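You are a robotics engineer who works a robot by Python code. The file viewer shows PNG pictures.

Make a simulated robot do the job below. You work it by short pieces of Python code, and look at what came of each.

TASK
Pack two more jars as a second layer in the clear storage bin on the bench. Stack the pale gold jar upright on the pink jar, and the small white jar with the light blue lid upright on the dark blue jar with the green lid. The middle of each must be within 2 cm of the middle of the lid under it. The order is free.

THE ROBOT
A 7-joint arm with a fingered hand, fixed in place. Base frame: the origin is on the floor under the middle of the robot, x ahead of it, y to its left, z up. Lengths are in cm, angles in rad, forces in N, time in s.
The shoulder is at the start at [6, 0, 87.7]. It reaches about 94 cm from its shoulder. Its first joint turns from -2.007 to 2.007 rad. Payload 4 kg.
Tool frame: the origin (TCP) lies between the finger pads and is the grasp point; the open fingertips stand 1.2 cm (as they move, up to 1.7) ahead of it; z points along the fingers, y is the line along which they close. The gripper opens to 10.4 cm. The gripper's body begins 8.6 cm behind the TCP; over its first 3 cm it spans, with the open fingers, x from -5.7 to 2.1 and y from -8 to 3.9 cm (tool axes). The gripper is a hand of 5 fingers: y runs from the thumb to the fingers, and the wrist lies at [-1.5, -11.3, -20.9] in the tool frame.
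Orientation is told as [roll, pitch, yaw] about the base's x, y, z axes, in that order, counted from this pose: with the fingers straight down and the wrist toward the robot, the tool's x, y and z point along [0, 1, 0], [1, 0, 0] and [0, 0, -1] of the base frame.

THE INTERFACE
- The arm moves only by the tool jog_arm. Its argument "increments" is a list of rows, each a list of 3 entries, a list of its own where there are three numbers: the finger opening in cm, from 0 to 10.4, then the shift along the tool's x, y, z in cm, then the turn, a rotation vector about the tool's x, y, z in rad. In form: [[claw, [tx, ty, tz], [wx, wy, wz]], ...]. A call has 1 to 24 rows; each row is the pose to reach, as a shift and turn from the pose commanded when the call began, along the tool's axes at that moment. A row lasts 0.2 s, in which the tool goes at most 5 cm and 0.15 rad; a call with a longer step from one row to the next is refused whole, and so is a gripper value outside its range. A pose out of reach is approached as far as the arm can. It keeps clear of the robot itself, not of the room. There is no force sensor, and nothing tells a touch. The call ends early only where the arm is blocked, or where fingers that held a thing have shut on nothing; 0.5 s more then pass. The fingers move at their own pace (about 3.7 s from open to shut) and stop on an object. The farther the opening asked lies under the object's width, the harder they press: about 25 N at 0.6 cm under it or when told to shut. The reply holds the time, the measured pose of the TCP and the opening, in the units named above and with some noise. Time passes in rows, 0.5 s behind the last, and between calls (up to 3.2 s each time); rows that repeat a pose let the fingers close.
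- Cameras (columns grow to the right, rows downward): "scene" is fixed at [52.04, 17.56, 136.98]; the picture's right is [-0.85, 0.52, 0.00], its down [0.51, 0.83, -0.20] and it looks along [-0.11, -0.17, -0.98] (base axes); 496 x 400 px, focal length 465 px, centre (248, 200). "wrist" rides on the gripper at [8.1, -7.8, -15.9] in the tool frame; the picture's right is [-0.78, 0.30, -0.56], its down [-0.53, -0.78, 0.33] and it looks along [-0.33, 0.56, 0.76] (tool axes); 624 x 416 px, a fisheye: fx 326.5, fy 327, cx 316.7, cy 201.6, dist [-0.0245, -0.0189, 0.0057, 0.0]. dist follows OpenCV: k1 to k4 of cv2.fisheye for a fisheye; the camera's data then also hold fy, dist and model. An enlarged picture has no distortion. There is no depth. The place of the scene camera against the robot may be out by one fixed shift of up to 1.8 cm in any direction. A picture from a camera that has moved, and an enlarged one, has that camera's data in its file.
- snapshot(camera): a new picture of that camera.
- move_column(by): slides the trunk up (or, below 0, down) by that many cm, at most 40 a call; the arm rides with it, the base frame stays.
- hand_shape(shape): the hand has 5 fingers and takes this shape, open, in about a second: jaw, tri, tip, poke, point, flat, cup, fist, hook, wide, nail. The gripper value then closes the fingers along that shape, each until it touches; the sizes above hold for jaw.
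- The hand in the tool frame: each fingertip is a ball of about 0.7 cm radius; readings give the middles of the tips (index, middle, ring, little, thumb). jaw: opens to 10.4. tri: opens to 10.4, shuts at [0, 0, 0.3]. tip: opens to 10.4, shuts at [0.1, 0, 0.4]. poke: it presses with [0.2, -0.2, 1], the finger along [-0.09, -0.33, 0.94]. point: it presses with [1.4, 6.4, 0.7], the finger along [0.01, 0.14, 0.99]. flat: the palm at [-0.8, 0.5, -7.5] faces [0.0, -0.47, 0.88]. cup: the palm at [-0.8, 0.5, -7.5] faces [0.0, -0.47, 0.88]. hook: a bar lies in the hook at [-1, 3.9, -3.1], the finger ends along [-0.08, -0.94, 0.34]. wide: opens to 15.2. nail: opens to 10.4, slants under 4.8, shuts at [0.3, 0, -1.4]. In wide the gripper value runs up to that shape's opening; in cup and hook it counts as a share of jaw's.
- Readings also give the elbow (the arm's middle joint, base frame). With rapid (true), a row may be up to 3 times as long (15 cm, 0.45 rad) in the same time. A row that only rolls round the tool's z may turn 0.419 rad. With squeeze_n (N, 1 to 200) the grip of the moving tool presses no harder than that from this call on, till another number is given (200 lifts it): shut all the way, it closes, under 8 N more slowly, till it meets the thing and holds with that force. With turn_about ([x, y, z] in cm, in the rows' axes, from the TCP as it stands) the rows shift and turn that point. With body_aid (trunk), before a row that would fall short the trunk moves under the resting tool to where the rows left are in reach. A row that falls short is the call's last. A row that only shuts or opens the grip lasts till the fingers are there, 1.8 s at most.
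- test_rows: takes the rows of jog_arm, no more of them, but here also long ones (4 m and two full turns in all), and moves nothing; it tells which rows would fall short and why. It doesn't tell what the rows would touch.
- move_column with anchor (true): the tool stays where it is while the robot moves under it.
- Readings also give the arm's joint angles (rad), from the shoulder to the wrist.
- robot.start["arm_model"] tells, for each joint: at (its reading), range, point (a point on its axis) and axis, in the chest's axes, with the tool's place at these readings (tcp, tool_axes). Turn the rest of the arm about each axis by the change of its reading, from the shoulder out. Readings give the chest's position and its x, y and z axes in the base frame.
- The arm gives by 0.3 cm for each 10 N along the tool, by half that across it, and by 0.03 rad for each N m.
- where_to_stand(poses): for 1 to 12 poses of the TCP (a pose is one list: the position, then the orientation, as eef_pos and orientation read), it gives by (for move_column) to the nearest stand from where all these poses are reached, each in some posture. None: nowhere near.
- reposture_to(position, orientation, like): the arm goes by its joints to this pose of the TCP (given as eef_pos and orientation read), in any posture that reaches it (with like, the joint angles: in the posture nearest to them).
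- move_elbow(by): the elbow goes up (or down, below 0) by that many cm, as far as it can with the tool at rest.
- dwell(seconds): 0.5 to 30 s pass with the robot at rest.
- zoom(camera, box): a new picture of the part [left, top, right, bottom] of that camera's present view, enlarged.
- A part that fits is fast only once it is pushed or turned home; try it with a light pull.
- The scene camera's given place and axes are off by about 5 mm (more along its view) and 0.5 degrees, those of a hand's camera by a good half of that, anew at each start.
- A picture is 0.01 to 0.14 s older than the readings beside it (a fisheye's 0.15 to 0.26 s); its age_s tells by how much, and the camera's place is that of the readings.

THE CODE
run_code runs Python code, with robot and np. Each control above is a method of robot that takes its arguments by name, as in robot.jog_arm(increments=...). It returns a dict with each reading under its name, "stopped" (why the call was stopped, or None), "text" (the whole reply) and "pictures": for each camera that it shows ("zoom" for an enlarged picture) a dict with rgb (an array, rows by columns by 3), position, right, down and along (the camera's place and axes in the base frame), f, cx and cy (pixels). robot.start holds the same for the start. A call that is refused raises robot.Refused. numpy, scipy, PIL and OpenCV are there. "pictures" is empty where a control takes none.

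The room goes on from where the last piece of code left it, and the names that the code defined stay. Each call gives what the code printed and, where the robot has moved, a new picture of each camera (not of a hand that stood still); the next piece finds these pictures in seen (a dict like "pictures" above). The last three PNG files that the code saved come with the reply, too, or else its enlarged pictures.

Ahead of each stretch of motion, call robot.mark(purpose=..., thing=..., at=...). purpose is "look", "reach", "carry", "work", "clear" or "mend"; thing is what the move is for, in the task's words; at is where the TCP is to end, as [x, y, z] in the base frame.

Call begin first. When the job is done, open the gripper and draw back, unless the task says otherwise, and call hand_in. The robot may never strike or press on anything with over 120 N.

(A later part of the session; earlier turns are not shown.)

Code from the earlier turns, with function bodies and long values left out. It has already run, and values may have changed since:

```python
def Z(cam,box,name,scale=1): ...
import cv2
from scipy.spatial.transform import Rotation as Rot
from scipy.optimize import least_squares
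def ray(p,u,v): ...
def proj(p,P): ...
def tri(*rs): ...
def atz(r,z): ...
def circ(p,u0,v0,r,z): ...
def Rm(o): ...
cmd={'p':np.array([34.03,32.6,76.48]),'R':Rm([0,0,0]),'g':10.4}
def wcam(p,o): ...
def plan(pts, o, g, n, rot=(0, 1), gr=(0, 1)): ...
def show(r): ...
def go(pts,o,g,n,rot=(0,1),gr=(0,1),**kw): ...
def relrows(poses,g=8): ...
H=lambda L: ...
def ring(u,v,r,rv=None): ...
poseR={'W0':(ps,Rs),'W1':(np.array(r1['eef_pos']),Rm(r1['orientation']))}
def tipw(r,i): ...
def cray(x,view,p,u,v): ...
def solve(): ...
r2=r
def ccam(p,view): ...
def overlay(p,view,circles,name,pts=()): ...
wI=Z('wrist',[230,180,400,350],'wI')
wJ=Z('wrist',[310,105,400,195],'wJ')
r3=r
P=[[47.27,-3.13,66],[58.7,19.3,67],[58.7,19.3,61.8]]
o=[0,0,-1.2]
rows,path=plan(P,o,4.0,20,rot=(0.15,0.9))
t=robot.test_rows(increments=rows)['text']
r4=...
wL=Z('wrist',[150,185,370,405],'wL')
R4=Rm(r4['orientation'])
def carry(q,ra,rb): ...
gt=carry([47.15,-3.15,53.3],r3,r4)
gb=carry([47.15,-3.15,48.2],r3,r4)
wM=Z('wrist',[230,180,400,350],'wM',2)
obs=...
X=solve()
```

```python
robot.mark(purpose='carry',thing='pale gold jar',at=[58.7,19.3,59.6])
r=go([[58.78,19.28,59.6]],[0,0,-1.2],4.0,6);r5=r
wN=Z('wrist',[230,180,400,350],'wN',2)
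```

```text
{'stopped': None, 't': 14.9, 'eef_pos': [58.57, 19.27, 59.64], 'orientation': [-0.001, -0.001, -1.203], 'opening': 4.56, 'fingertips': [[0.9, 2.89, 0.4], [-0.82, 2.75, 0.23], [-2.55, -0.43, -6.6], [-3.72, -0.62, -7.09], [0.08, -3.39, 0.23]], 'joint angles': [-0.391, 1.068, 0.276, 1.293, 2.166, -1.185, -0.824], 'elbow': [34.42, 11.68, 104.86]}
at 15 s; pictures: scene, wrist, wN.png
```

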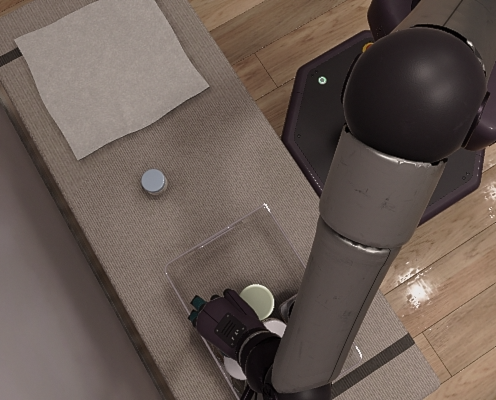

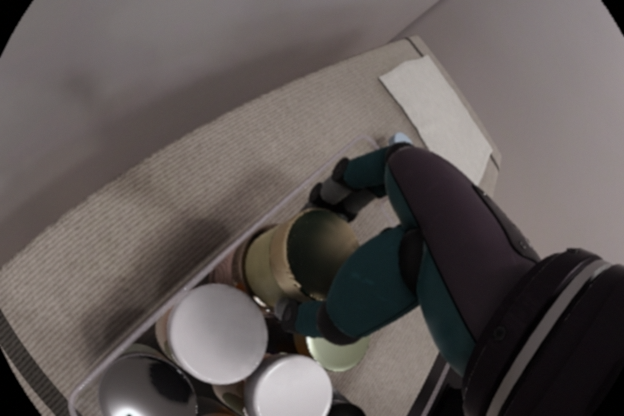

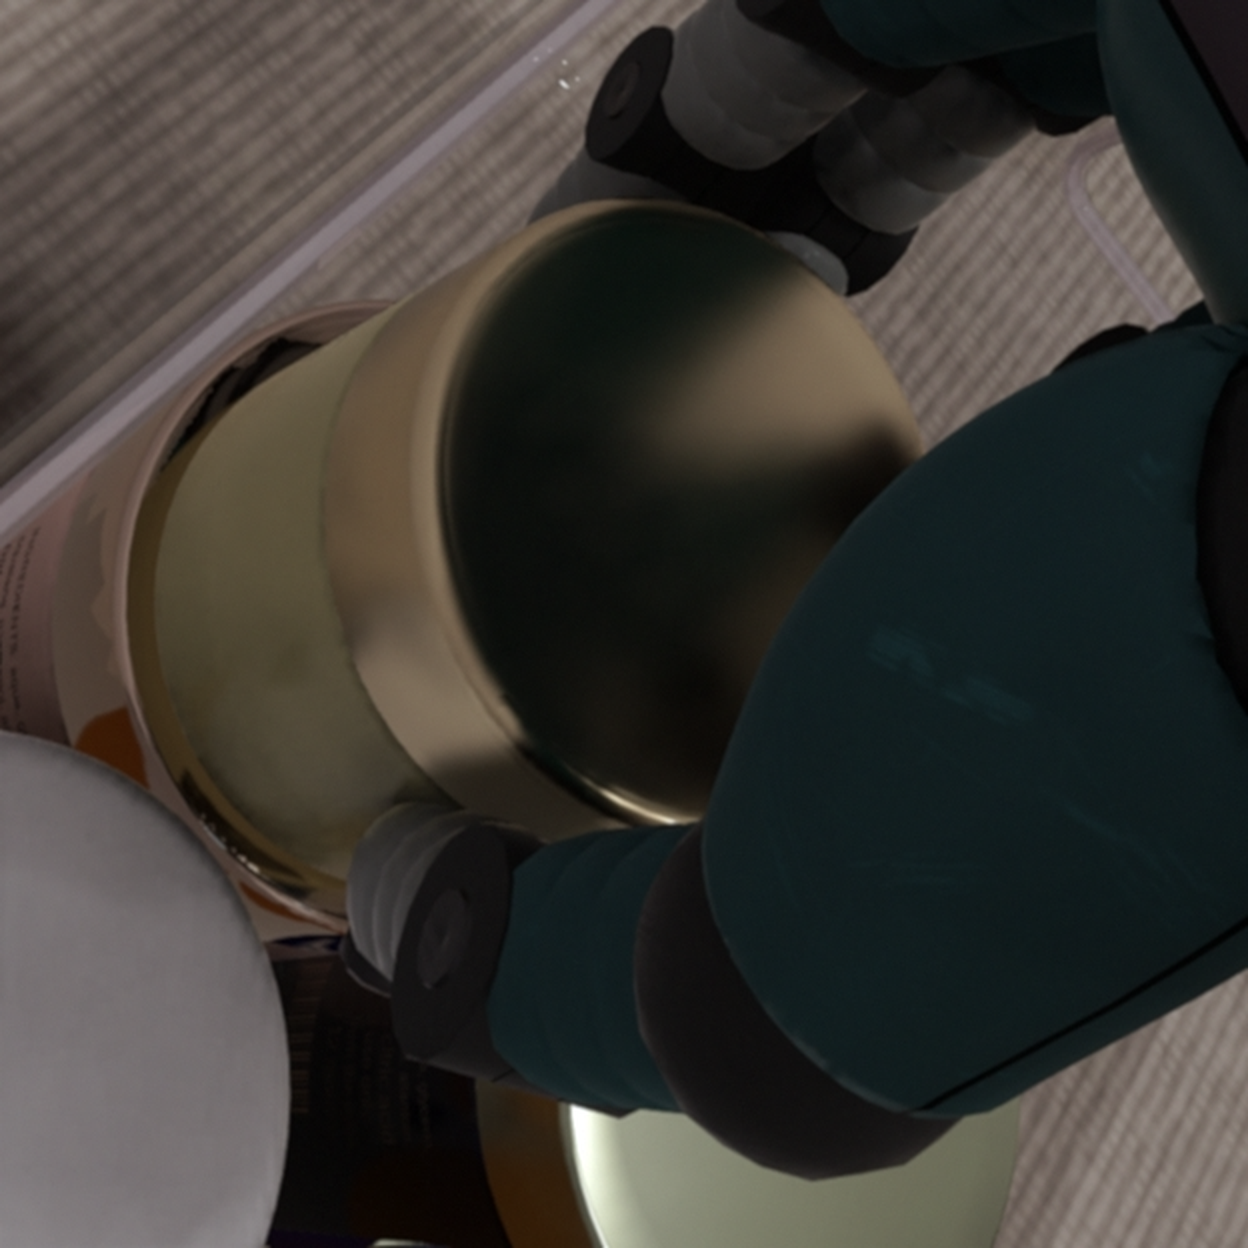

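```python
R5=Rm(r5['orientation'])
def fitc(view,p,L,rad,x0):
    f=lambda c:[np.linalg.norm(atz(cray(X,view,p,u,v),c[2])[:2]-c[:2])-rad for u,v in L]
    return least_squares(f,x0).x.round(2)
print('pink now',fitc(R5,wN,H([(380,301),(300,313),(220,365),(150,470),(122,600),(135,715),(190,830),(270,900),(335,925)]),3.23,[58,19,56]))
print('pink before',fitc(R4,wM,H([(290,346),(220,357),(140,405),(75,510),(48,620),(60,740),(125,850),(220,925),(320,947)]),3.23,[58,19,56]))
def shift(a,b,box):
    l,t,rr,bb=box
    g=lambda p:cv2.GaussianBlur(cv2.cvtColor(p['rgb'],cv2.COLOR_RGB2GRAY).astype(np.float32),(0,0),1)[t:bb,l:rr]
    M=np.eye(2,3,dtype=np.float32)
    cc,M=cv2.findTransformECC(g(a),g(b),M,cv2.MOTION_TRANSLATION);return M[:,2].round(2),round(cc,3)
print(shift(wM,wN,(250,90,380,160)),shift(wM,wN,(150,200,250,280)),shift(wM,wN,(190,420,280,540)))
```

```text
Traceback (most recent call last):
  File "code18", line 6, in <module>
    print('pink now',fitc(R5,wN,H([(380,301),(300,313),(220,365),(150,470),(122,600),(135,715),(190,830),(270,900),(335,925)]),3.23,[58,19,56]))
                     ~~~~^^^^^^^^^^^^^^^^^^^^^^^^^^^^^^^^^^^^^^^^^^^^^^^^^^^^^^^^^^^^^^^^^^^^^^^^^^^^^^^^^^^^^^^^^^^^^^^^^^^^^^^^^^^^^^^^^^^^^^
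  File "code18", line 5, in fitc
    return least_squares(f,x0).x.round(2)
           ~~~~~~~~~~~~~^^^^^^
  File "code18", line 4, in <lambda>
    f=lambda c:[np.linalg.norm(atz(cray(X,view,p,u,v),c[2])[:2]-c[:2])-rad for u,v in L]
                                   ~~~~^^^^^^^^^^^^^^
  File "code10", line 39, in cray
    if view=='S':return o+x[0:3],Rot.from_rotvec(x[3:6]).apply(d)
       ^^^^^^^^^
ValueError: The truth value of an array with more than one element is ambiguous. Use a.any() or a.all()
at 15 s; pictures: none, as the robot has not moved
```

```python
def cray(x,view,p,u,v):
    o,d=ray(p,u,v);st=isinstance(view,str)
    if st and view=='S':return o+x[0:3],Rot.from_rotvec(x[3:6]).apply(d)
    R=poseR[view][1] if st else view
    rv=R@x[9:12]
    if st:
        i=list(poseR).index(view);rv=rv+x[12+3*i:15+3*i]
    return o+R@x[6:9],Rot.from_rotvec(rv).apply(d)
print('pink now',fitc(R5,wN,H([(380,301),(300,313),(220,365),(150,470),(122,600),(135,715),(190,830),(270,900),(335,925)]),3.23,[58,19,56]))
print('pink before',fitc(R4,wM,H([(290,346),(220,357),(140,405),(75,510),(48,620),(60,740),(125,850),(220,925),(320,947)]),3.23,[58,19,56]))
def shift(a,b,box):
    l,t,rr,bb=box
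    g=lambda p:cv2.GaussianBlur(cv2.cvtColor(p['rgb'],cv2.COLOR_RGB2GRAY).astype(np.float32),(0,0),1)[t:bb,l:rr]
    M=np.eye(2,3,dtype=np.float32)
    cc,M=cv2.findTransformECC(g(a),g(b),M,cv2.MOTION_TRANSLATION);return M[:,2].round(2),round(cc,3)
print(shift(wM,wN,(270,105,380,160)),shift(wM,wN,(150,200,250,280)),shift(wM,wN,(200,430,280,520)))
```

```text
pink now [58.75 19.33 56.66]
pink before [58.7  19.4  56.62]
(array([ 0.39, -0.67], dtype=float32), 0.993) (array([-0.13, -1.29], dtype=float32), 0.994) (array([-0.73,  0.43], dtype=float32), 0.971)
at 15 s; pictures: none, as the robot has not moved
```

```python
robot.mark(purpose='clear',thing='pale gold jar',at=[58.7,19.3,64.5])
r=robot.jog_arm(increments=[[7.2,[0,0,0],[0,0,0]]]);cmd['g']=7.2;show(r)
if r['opening']>6.6:
    r=go([[58.78,19.28,64.5]],[0,0,-1.2],7.2,5);r6=r
    wO=Z('wrist',[180,185,380,385],'wO')
    overlay(wO,Rm(r6['orientation']),[(58.71,19.32,56.27,3.23),(52.12,19.32,56.27,3.05),(58.71,19.32,61.55,2.65)],'wO')
```

```text
{'stopped': None, 't': 16.5, 'eef_pos': [58.56, 19.39, 59.27], 'orientation': [-0.003, -0.001, -1.203], 'opening': 7.2, 'fingertips': [[0.92, 4.25, 0.46], [-0.83, 4.28, 0.38], [-2.52, -0.75, -5.75], [-3.62, -0.77, -6.32], [-0.05, -4.38, 0.32]], 'joint angles': [-0.391, 1.075, 0.276, 1.292, 2.164, -1.183, -0.822], 'elbow': [34.74, 11.9, 104.59]}
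{'stopped': None, 't': 18.0, 'eef_pos': [58.66, 19.37, 64.33], 'orientation': [-0.003, 0.0, -1.203], 'opening': 7.2, 'fingertips': [[0.92, 4.25, 0.46], [-0.83, 4.28, 0.38], [-2.48, -0.76, -5.53], [-3.64, -0.8, -6.18], [-0.05, -4.38, 0.32]], 'joint angles': [-0.372, 0.981, 0.307, 1.311, 2.187, -1.244, -0.873], 'elbow': [33.08, 10.63, 107.31]}
at 18 s; pictures: scene, wrist, wO.png
```

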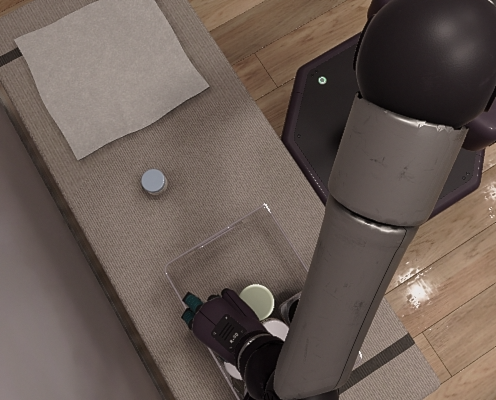

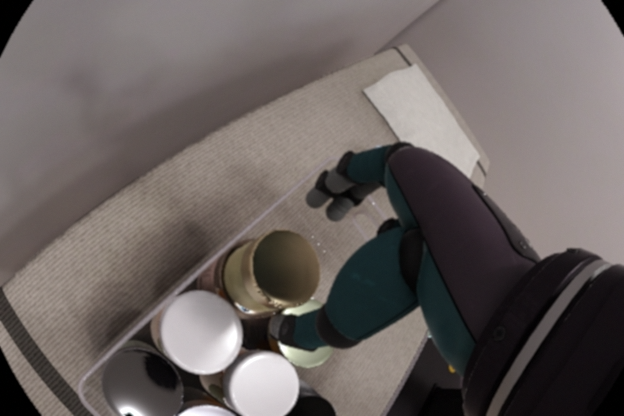

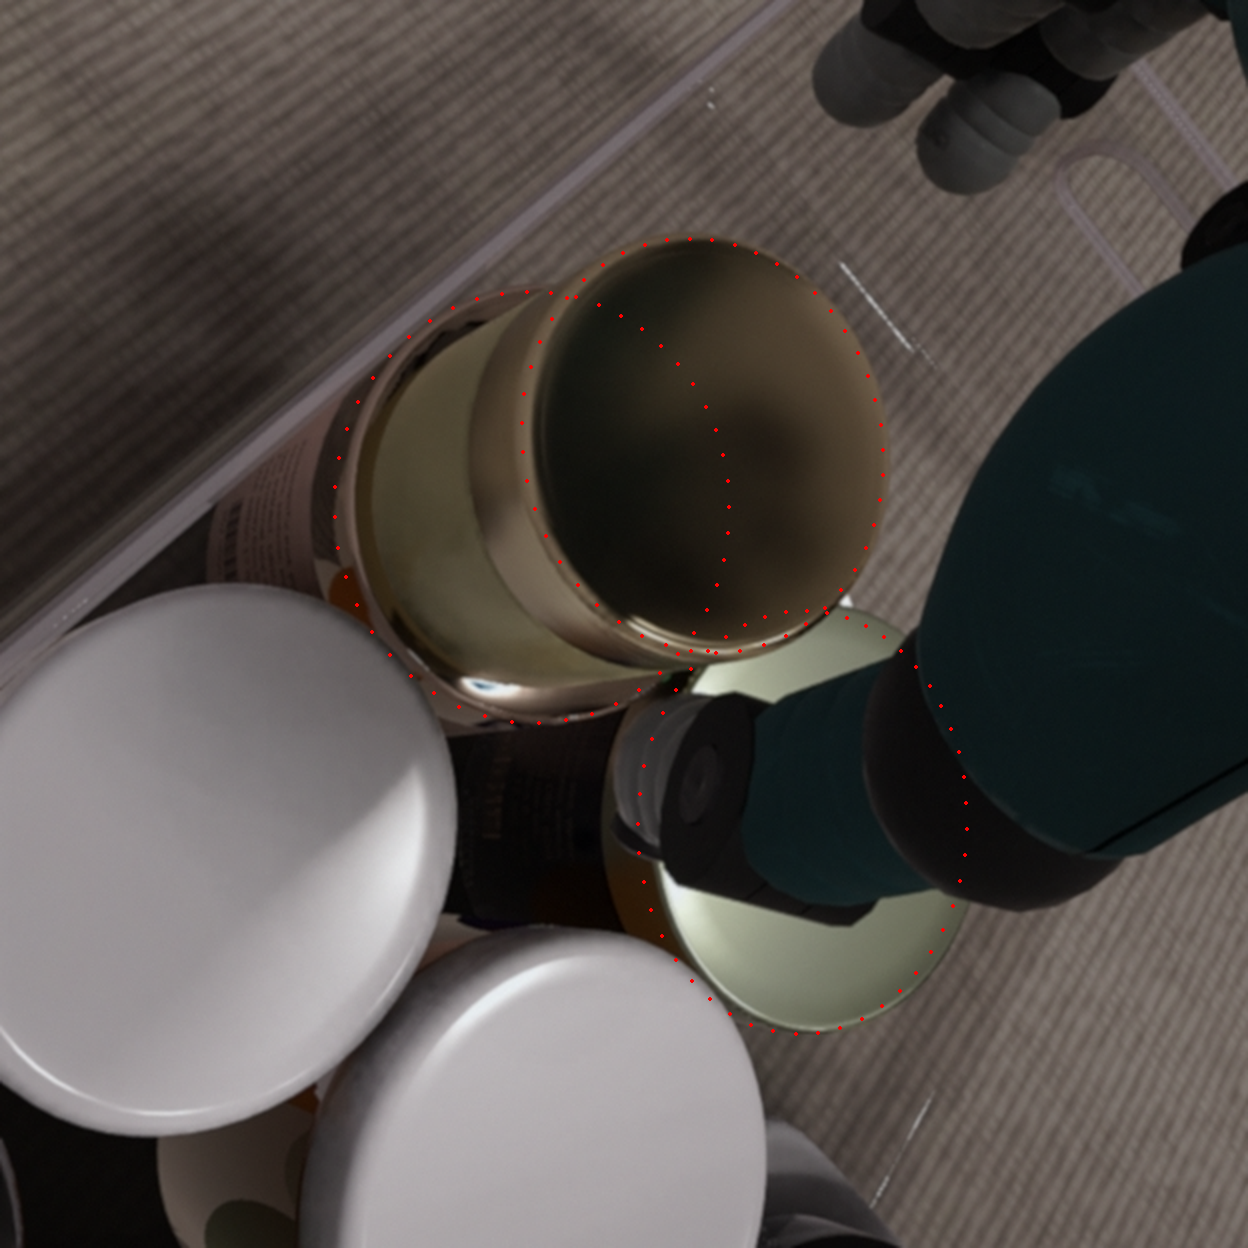

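```python
P=[[58.6,16,66.5],[56.93,-10.22,66],[56.93,-10.22,56],[56.93,-10.22,50.5]];o=[0,0,-1.05]
rows,path=plan(P,o,7.2,19,rot=(0.1,0.7))
t=robot.test_rows(increments=rows)['text'];print(t);print(path.round(1).tolist())
if t.startswith('every row'):
    robot.mark(purpose='reach',thing='small white jar with the light blue lid',at=[56.9,-10.2,50.4])
    r=go(P,o,7.2,19,rot=(0.1,0.7));r7=r
    wP=Z('wrist',[230,180,400,350],'wP')
    overlay(wP,Rm(r7['orientation']),[(56.86,-10.22,51.39,2.19),(56.86,-10.22,48.05,2.21)],'wP',[tipw(r7,i) for i in(0,1,4)])
```

```text
every row is in reach
fingertips at the last pose, as now bent (base frame): [[59.7, -13.5, 50.0], [58.2, -14.3, 50.0], [54.3, -10.8, 55.9], [53.3, -11.3, 56.6], [54.6, -6.4, 50.1]]
[[58.8, 19.0, 64.7], [58.7, 18.1, 65.0], [58.6, 16.6, 65.5], [58.5, 14.6, 65.8], [58.4, 12.2, 66.1], [58.2, 9.5, 66.2], [58.0, 6.5, 66.3], [57.8, 3.3, 66.3], [57.6, -0.0, 66.1], [57.4, -3.4, 65.7], [57.2, -6.6, 65.0], [57.0, -9.3, 63.3], [56.9, -10.2, 60.5], [56.9, -10.2, 57.8], [56.9, -10.2, 55.4], [56.9, -10.2, 53.3], [56.9, -10.2, 51.8], [56.9, -10.2, 50.8], [56.9, -10.2, 50.5]]
{'stopped': None, 't': 22.3, 'eef_pos': [56.76, -10.22, 50.33], 'orientation': [-0.007, 0.001, -1.052], 'opening': 7.2, 'fingertips': [[0.92, 4.25, 0.46], [-0.83, 4.28, 0.38], [-2.48, -0.76, -5.53], [-3.64, -0.8, -6.18], [-0.05, -4.38, 0.32]], 'joint angles': [0.021, 1.087, -0.003, 1.677, 1.587, -0.541, -0.665], 'elbow': [37.01, -0.5, 104.27]}
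at 22 s; pictures: scene, wrist, wP.png
```

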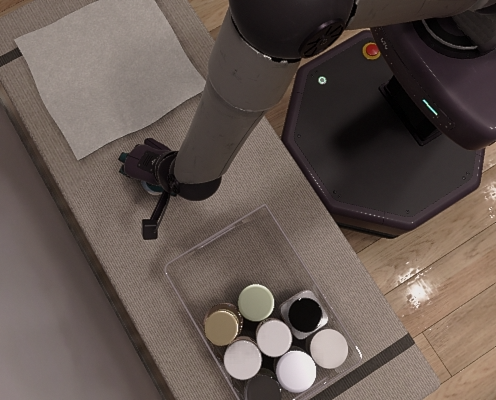

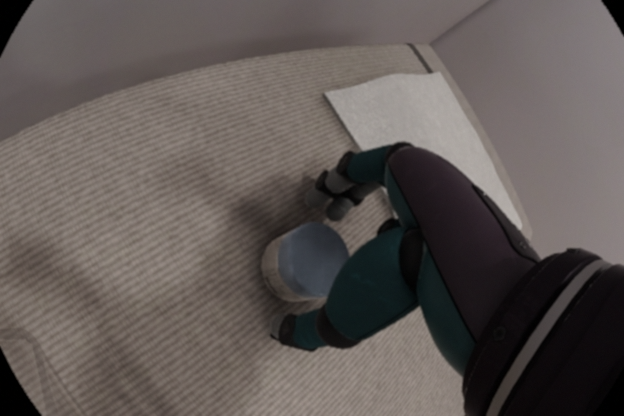

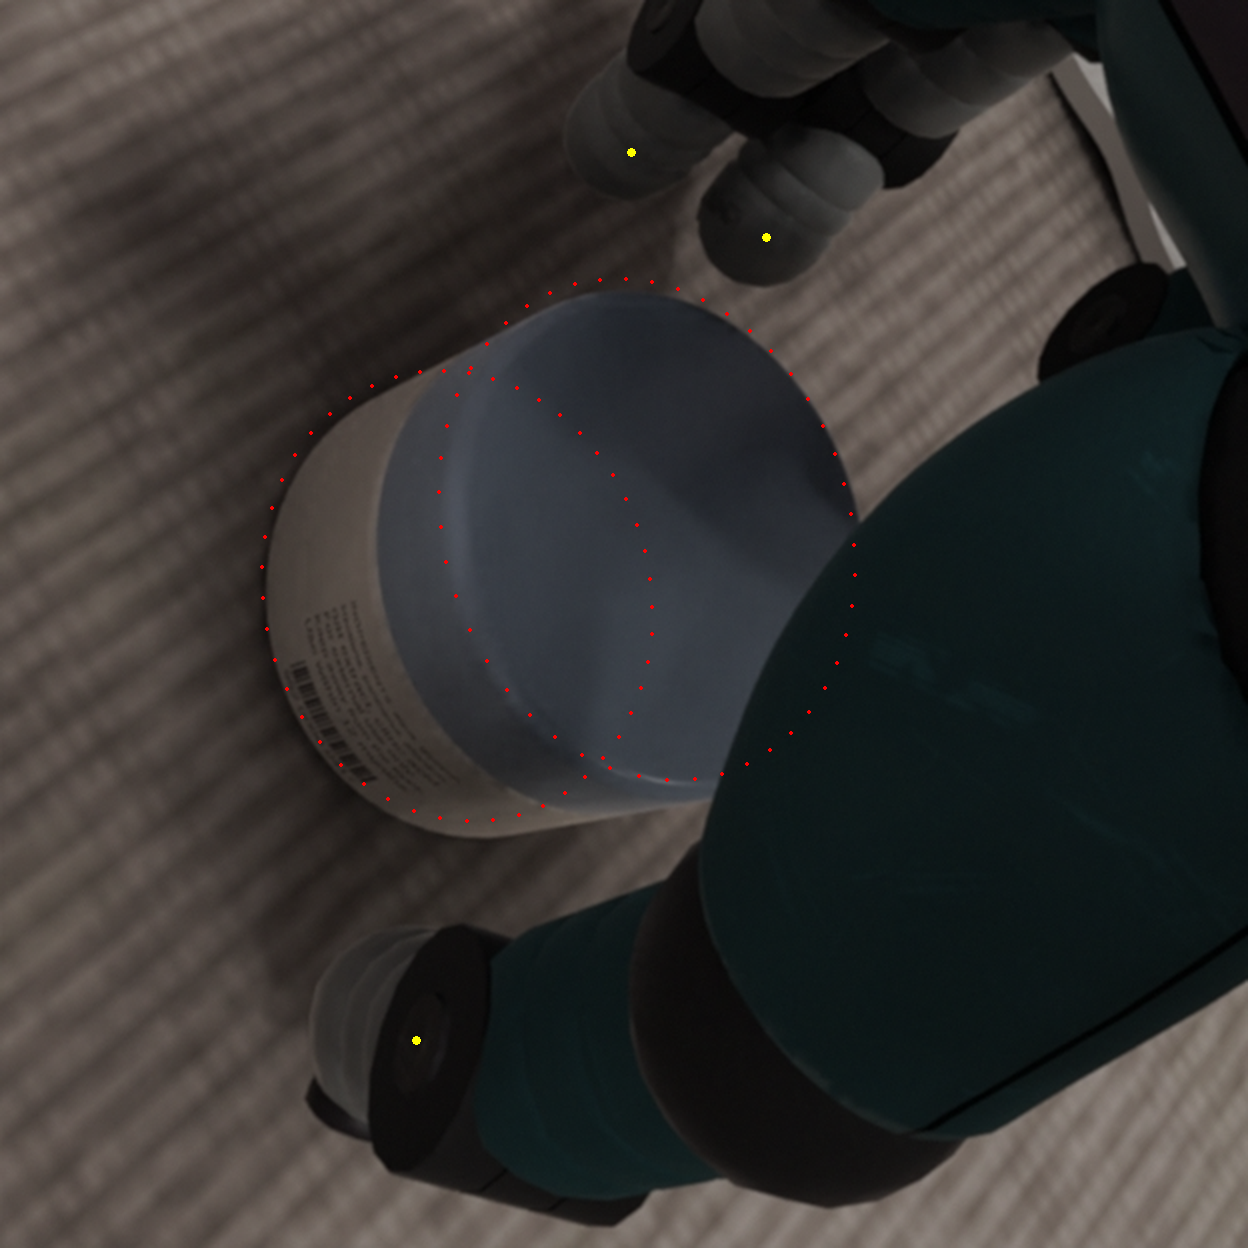

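```python
r=robot.jog_arm(increments=[[3.1,[0,0,0],[0,0,0]]],squeeze_n=12);cmd['g']=3.1;show(r);r8=r
wQ=Z('wrist',[230,180,400,350],'wQ',2)
P=[[56.93,-10.22,65.5],[52.2,10,66],[52.2,19.3,65.5],[52.2,19.3,61.2]];o=[0,0,-1.08]
rows,path=plan(P,o,3.1,21,rot=(0.15,0.9))
t=robot.test_rows(increments=rows)['text'];print(t);print(path.round(1).tolist())
if t.startswith('every row') and 3.5<r8['opening']<4.7:
    robot.mark(purpose='carry',thing='small white jar with the light blue lid',at=[52.1,19.3,58.8])
    r=go(P,o,3.1,21,rot=(0.15,0.9));r9=r
    wR=Z('wrist',[230,180,400,350],'wR',2)
    wS=Z('wrist',[170,140,400,370],'wS')
    overlay(wS,Rm(r9['orientation']),[(52.12,19.32,56.27,3.05),(58.71,19.32,61.55,2.65)],'wS')
```

```text
{'stopped': None, 't': 23.9, 'eef_pos': [56.79, -10.24, 50.31], 'orientation': [-0.007, 0.001, -1.052], 'opening': 3.58, 'fingertips': [[0.95, 2.45, 0.34], [-0.92, 2.52, 0.45], [-2.37, -0.76, -6.12], [-3.58, -0.74, -6.77], [0.02, -2.8, 0.29]], 'joint angles': [0.023, 1.089, -0.003, 1.676, 1.588, -0.541, -0.667], 'elbow': [37.01, -0.5, 104.27]}
every row is in reach
fingertips at the last pose, as now bent (base frame): [[54.0, 17.6, 60.7], [52.4, 16.7, 60.7], [49.6, 18.8, 67.2], [48.5, 18.3, 67.8], [50.7, 21.8, 60.8]]
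[[56.9, -10.2, 50.8], [56.9, -10.2, 51.6], [56.9, -10.2, 52.9], [56.9, -10.0, 54.6], [56.8, -9.7, 56.6], [56.7, -9.1, 58.9], [56.4, -8.0, 61.3], [56.0, -6.2, 63.5], [55.4, -3.8, 65.0], [54.7, -0.9, 65.7], [54.1, 2.1, 65.8], [53.4, 5.1, 65.9], [52.9, 8.0, 65.9], [52.5, 10.8, 65.9], [52.2, 13.5, 65.8], [52.2, 15.8, 65.6], [52.2, 17.7, 64.8], [52.2, 18.8, 63.5], [52.2, 19.2, 62.3], [52.2, 19.3, 61.5], [52.2, 19.3, 61.2]]
{'stopped': None, 't': 28.6, 'eef_pos': [52.09, 19.35, 60.99], 'orientation': [0.002, -0.001, -1.079], 'opening': 3.63, 'fingertips': [[0.95, 2.45, 0.34], [-0.92, 2.52, 0.45], [-2.55, -0.39, -6.6], [-3.67, -0.62, -7.17], [0.02, -2.8, 0.29]], 'joint angles': [-0.407, 0.915, 0.309, 1.599, 2.08, -1.089, -0.714], 'elbow': [31.31, 11.29, 109.3]}
at 29 s; pictures: scene, wrist, wQ.png, wR.png, wS.png
```

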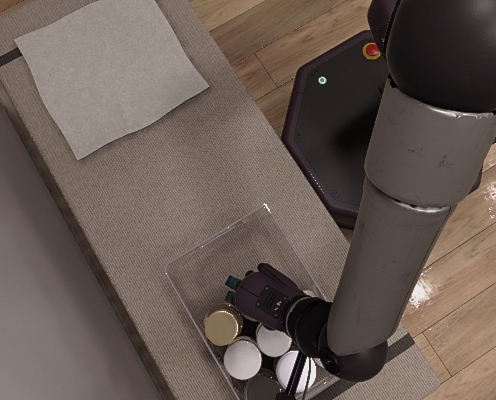

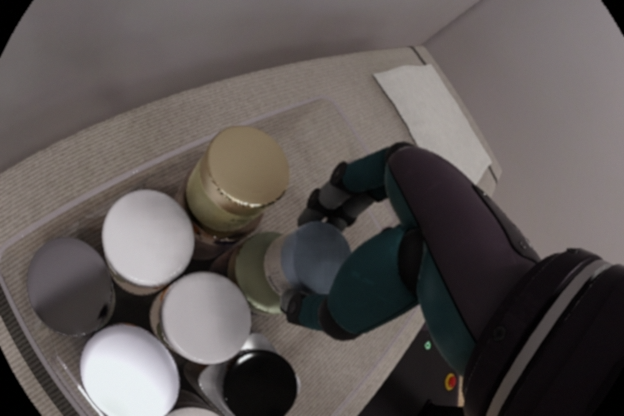

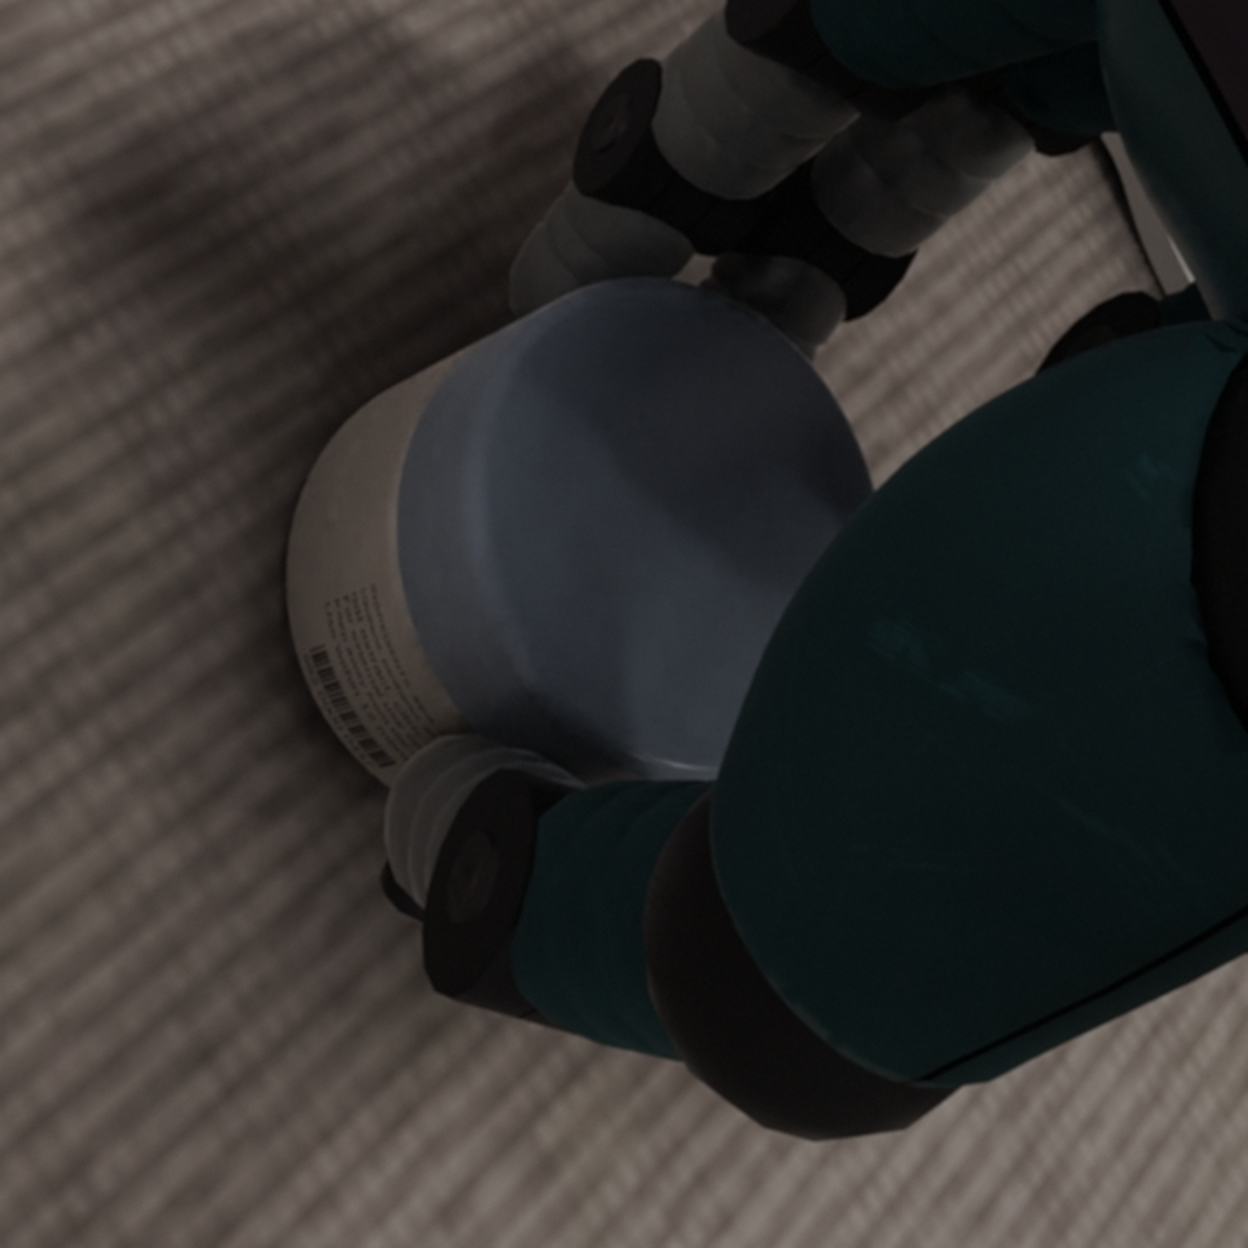

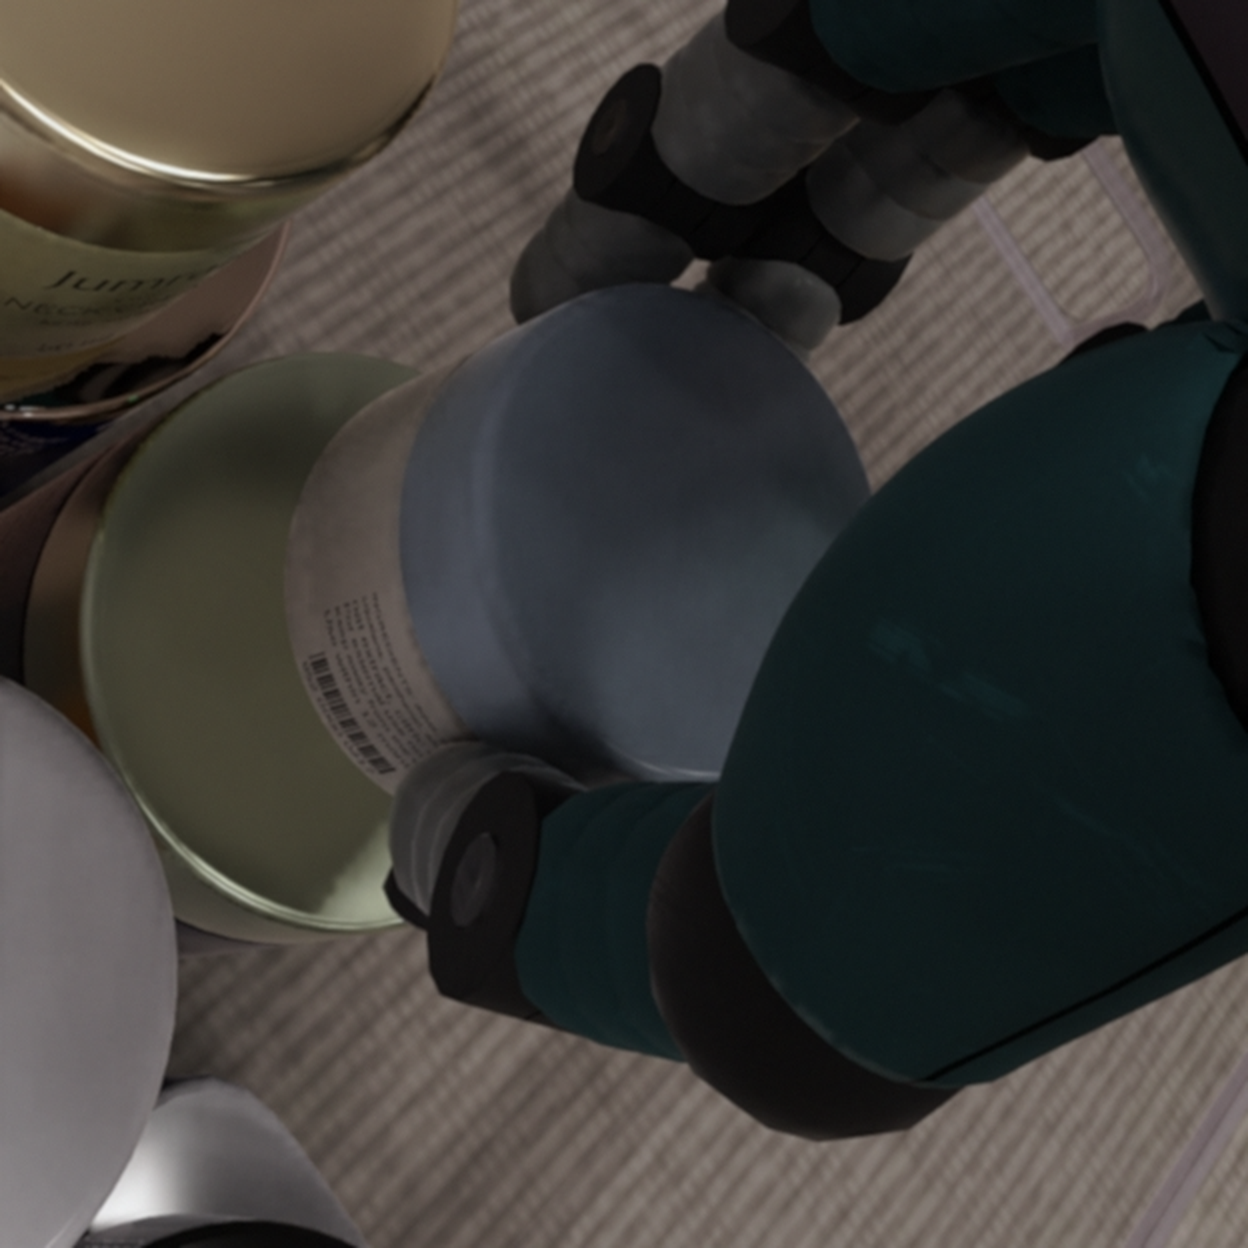

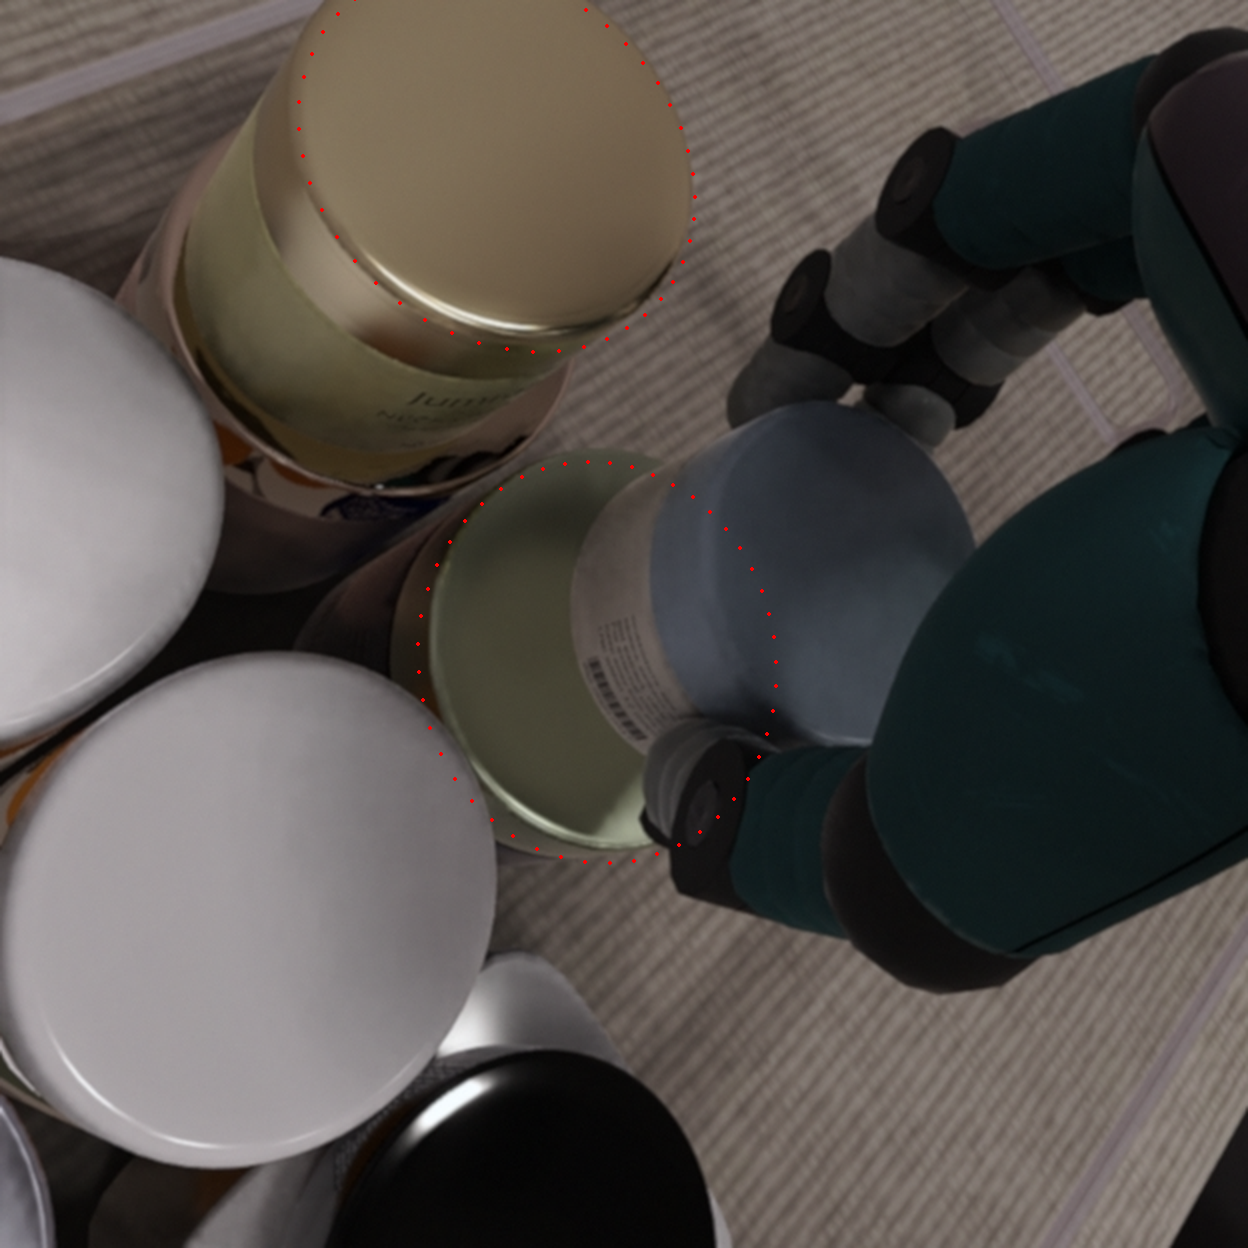

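```python
robot.mark(purpose='carry',thing='small white jar with the light blue lid',at=[52.1,19.25,58.8])
r=go([[52.24,19.22,58.92]],[0,0,-1.08],3.1,6);r10=r
wT=Z('wrist',[230,180,400,350],'wT',2)
print(shift(wR,wT,(155,290,200,370)),shift(wR,wT,(215,400,280,500)))
```

```text
{'stopped': None, 't': 30.2, 'eef_pos': [52.02, 19.27, 58.79], 'orientation': [0.002, -0.001, -1.079], 'opening': 3.63, 'fingertips': [[0.95, 2.45, 0.34], [-0.92, 2.52, 0.45], [-2.55, -0.39, -6.6], [-3.67, -0.62, -7.17], [0.02, -2.8, 0.29]], 'joint angles': [-0.428, 0.963, 0.278, 1.583, 2.07, -1.054, -0.688], 'elbow': [32.03, 11.8, 108.06]}
(array([-0.1 ,  0.05], dtype=float32), 0.859) (array([-0.08,  0.43], dtype=float32), 0.975)
at 30 s; pictures: scene, wrist, wT.png
```

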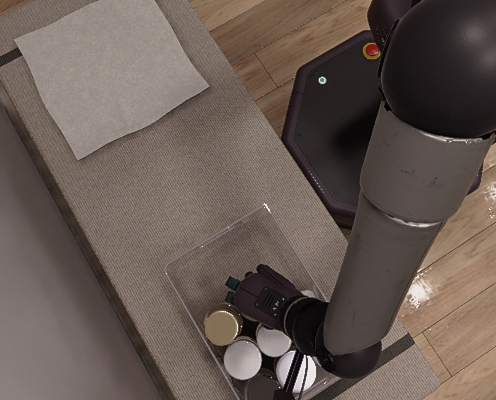

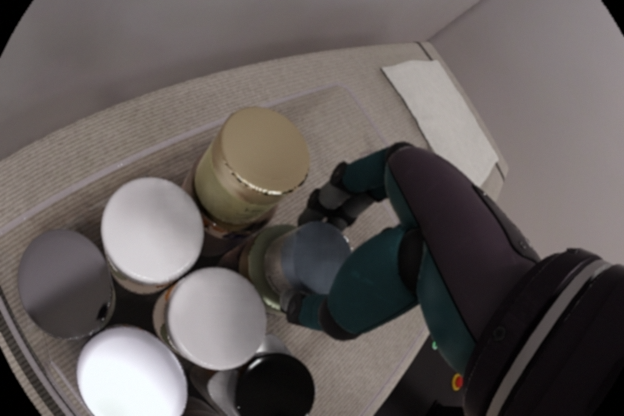

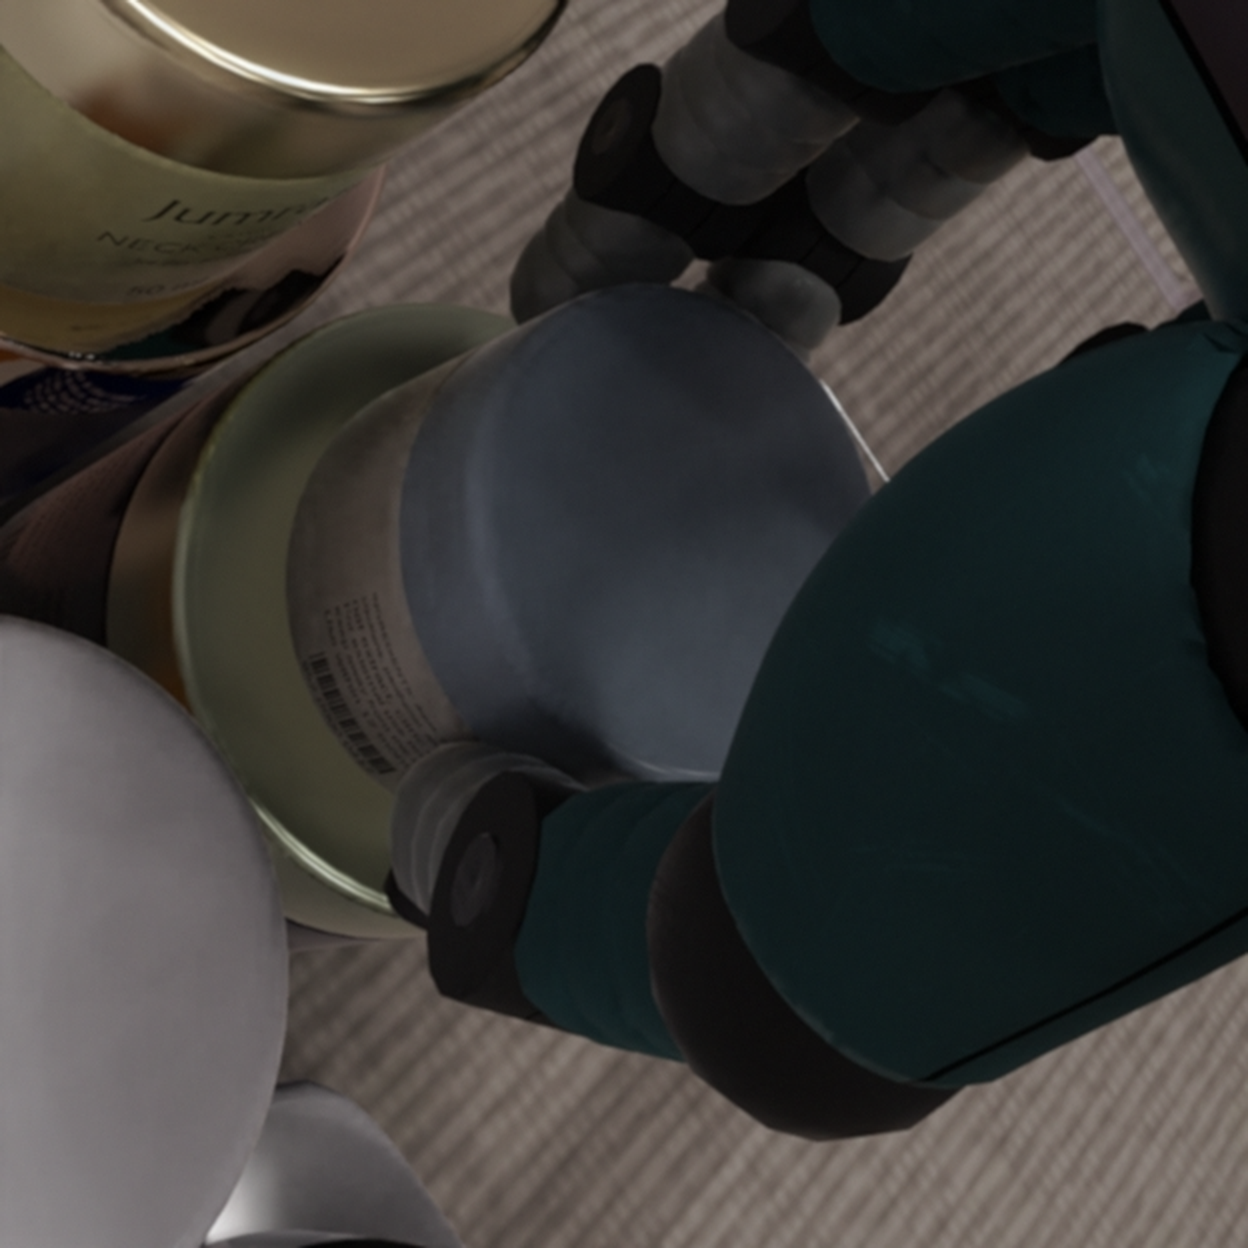

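```python
robot.mark(purpose='clear',thing='small white jar with the light blue lid',at=[42,19.2,73])
r=robot.jog_arm(increments=[[6.2,[0,0,0],[0,0,0]]]);cmd['g']=6.2;show(r)
P=[[52.24,19.22,63],[52.24,19.22,69],[42,19.2,73]];o=[0,0,-1.08]
rows,path=plan(P,o,6.2,12)
t=robot.test_rows(increments=rows)['text'];print(t)
if r['opening']>5.6 and t.startswith('every row'):
    r=go(P,o,6.2,12);r11=r
    sE=Z('scene',[190,275,290,356],'sE')
    C=[(58.71,19.32,56.27,3.23),(52.12,19.32,56.27,3.05),(58.71,19.32,61.55,2.65),(52.12,19.32,59.8,2.19)]
    overlay(sE,'S',C,'sE')
    W=robot.snapshot(camera='wrist')['pictures']['wrist'];u,v=proj(W,[55.4,19.3,57])[0];print(u,v)
    wU=Z('wrist',[int(u-75),int(v-75),int(u+75),int(v+75)],'wU',2)
```

```text
{'stopped': None, 't': 31.8, 'eef_pos': [52.01, 19.25, 58.81], 'orientation': [0.002, -0.001, -1.079], 'opening': 6.26, 'fingertips': [[0.83, 3.77, 0.35], [-0.88, 3.84, 0.43], [-2.48, -0.61, -5.58], [-3.67, -0.73, -6.15], [-0.02, -3.94, 0.25]], 'joint angles': [-0.428, 0.962, 0.278, 1.585, 2.07, -1.054, -0.688], 'elbow': [32.03, 11.8, 108.06]}
every row is in reach
fingertips at the last pose, as now bent (base frame): [[44.4, 16.3, 72.5], [42.9, 15.5, 72.5], [39.4, 18.6, 78.5], [38.4, 18.2, 79.1], [40.0, 22.7, 72.6]]
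{'stopped': None, 't': 34.9, 'eef_pos': [41.78, 19.35, 72.87], 'orientation': [0.002, -0.001, -1.079], 'opening': 6.26, 'fingertips': [[0.83, 3.77, 0.35], [-0.88, 3.84, 0.43], [-2.54, -0.62, -5.47], [-3.59, -0.85, -6.06], [-0.02, -3.94, 0.25]], 'joint angles': [-0.436, 0.513, 0.419, 1.885, 2.265, -1.218, -0.728], 'elbow': [21.59, 7.23, 118.4]}
158.8628542129243 179.15411023161627
at 35 s; pictures: scene, wrist, sE.png, wU.png
```

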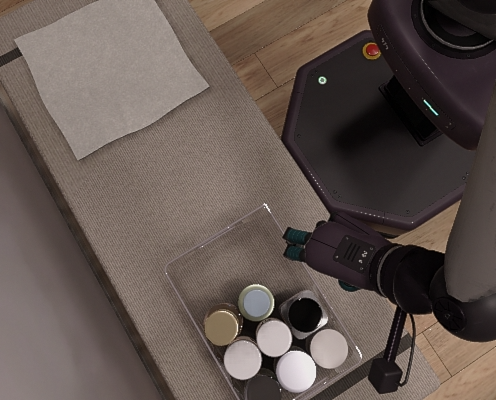

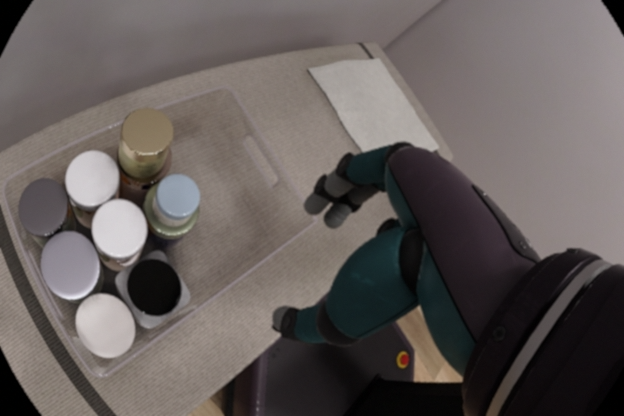

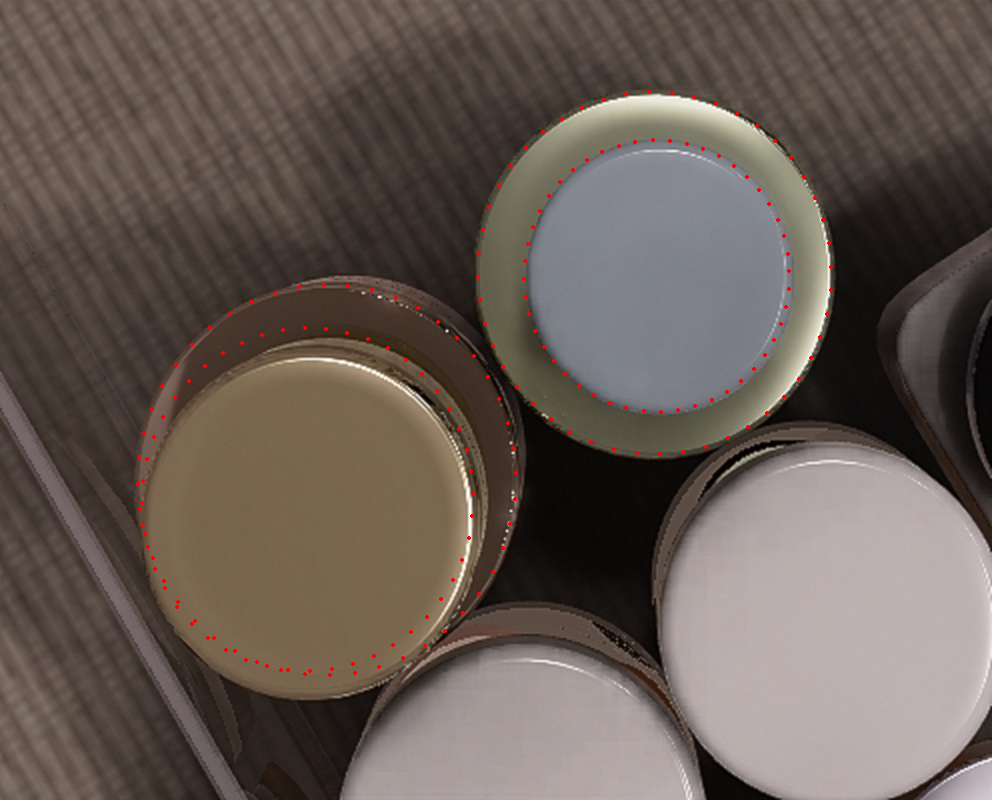

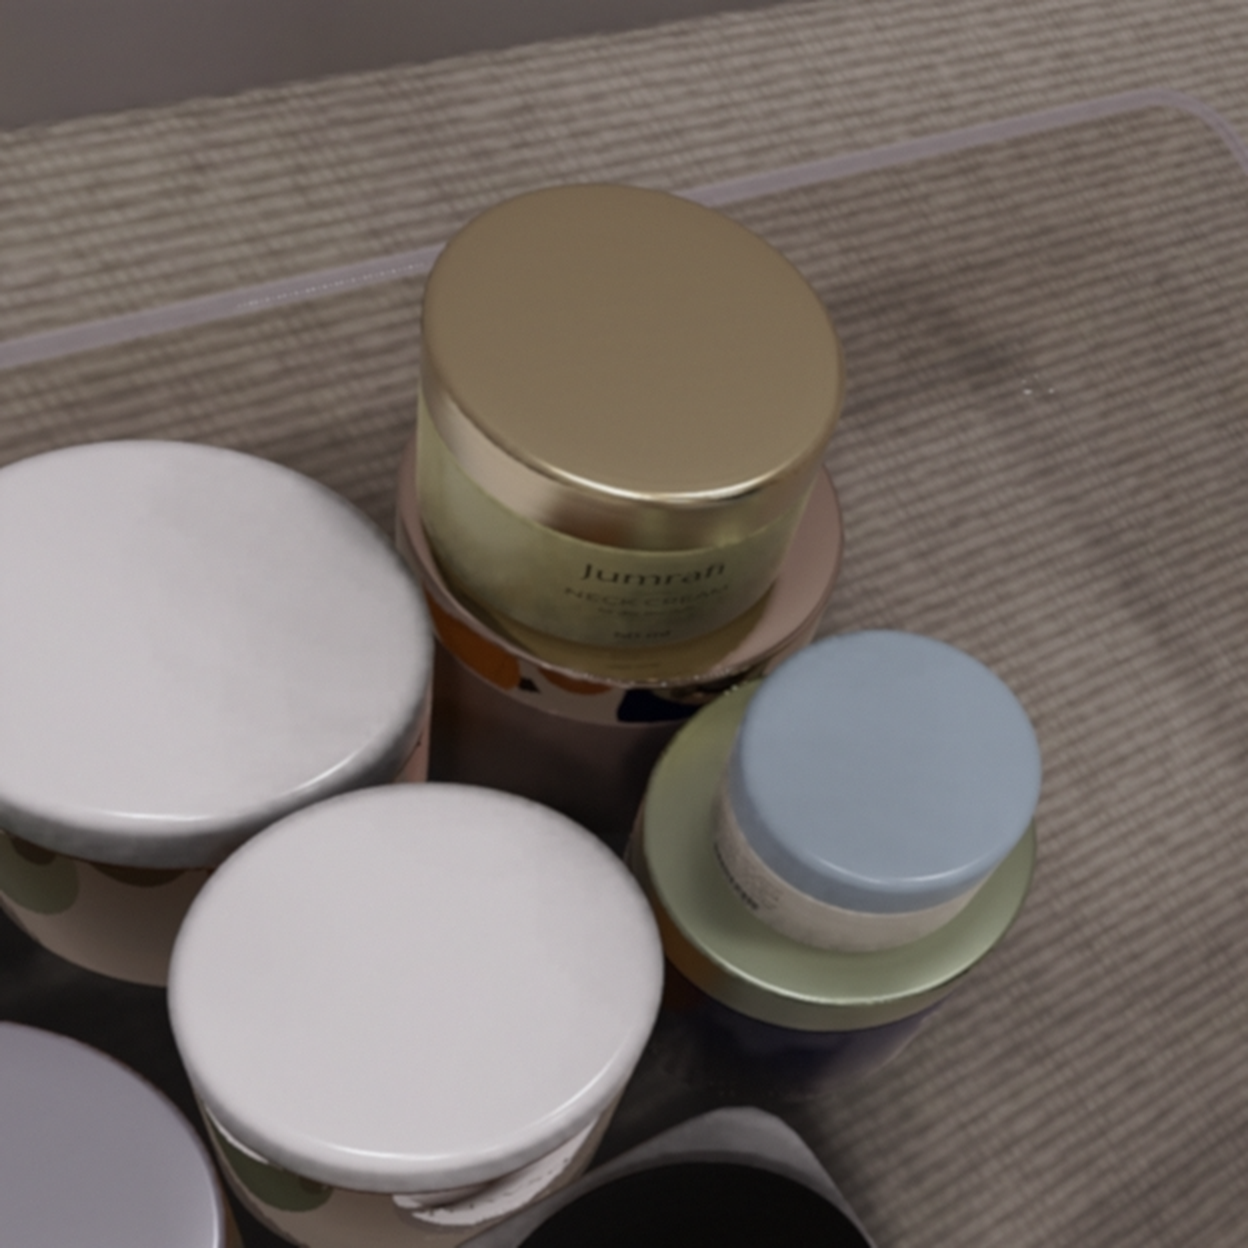

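Request:
hand_in()

```text
Handed in.
```

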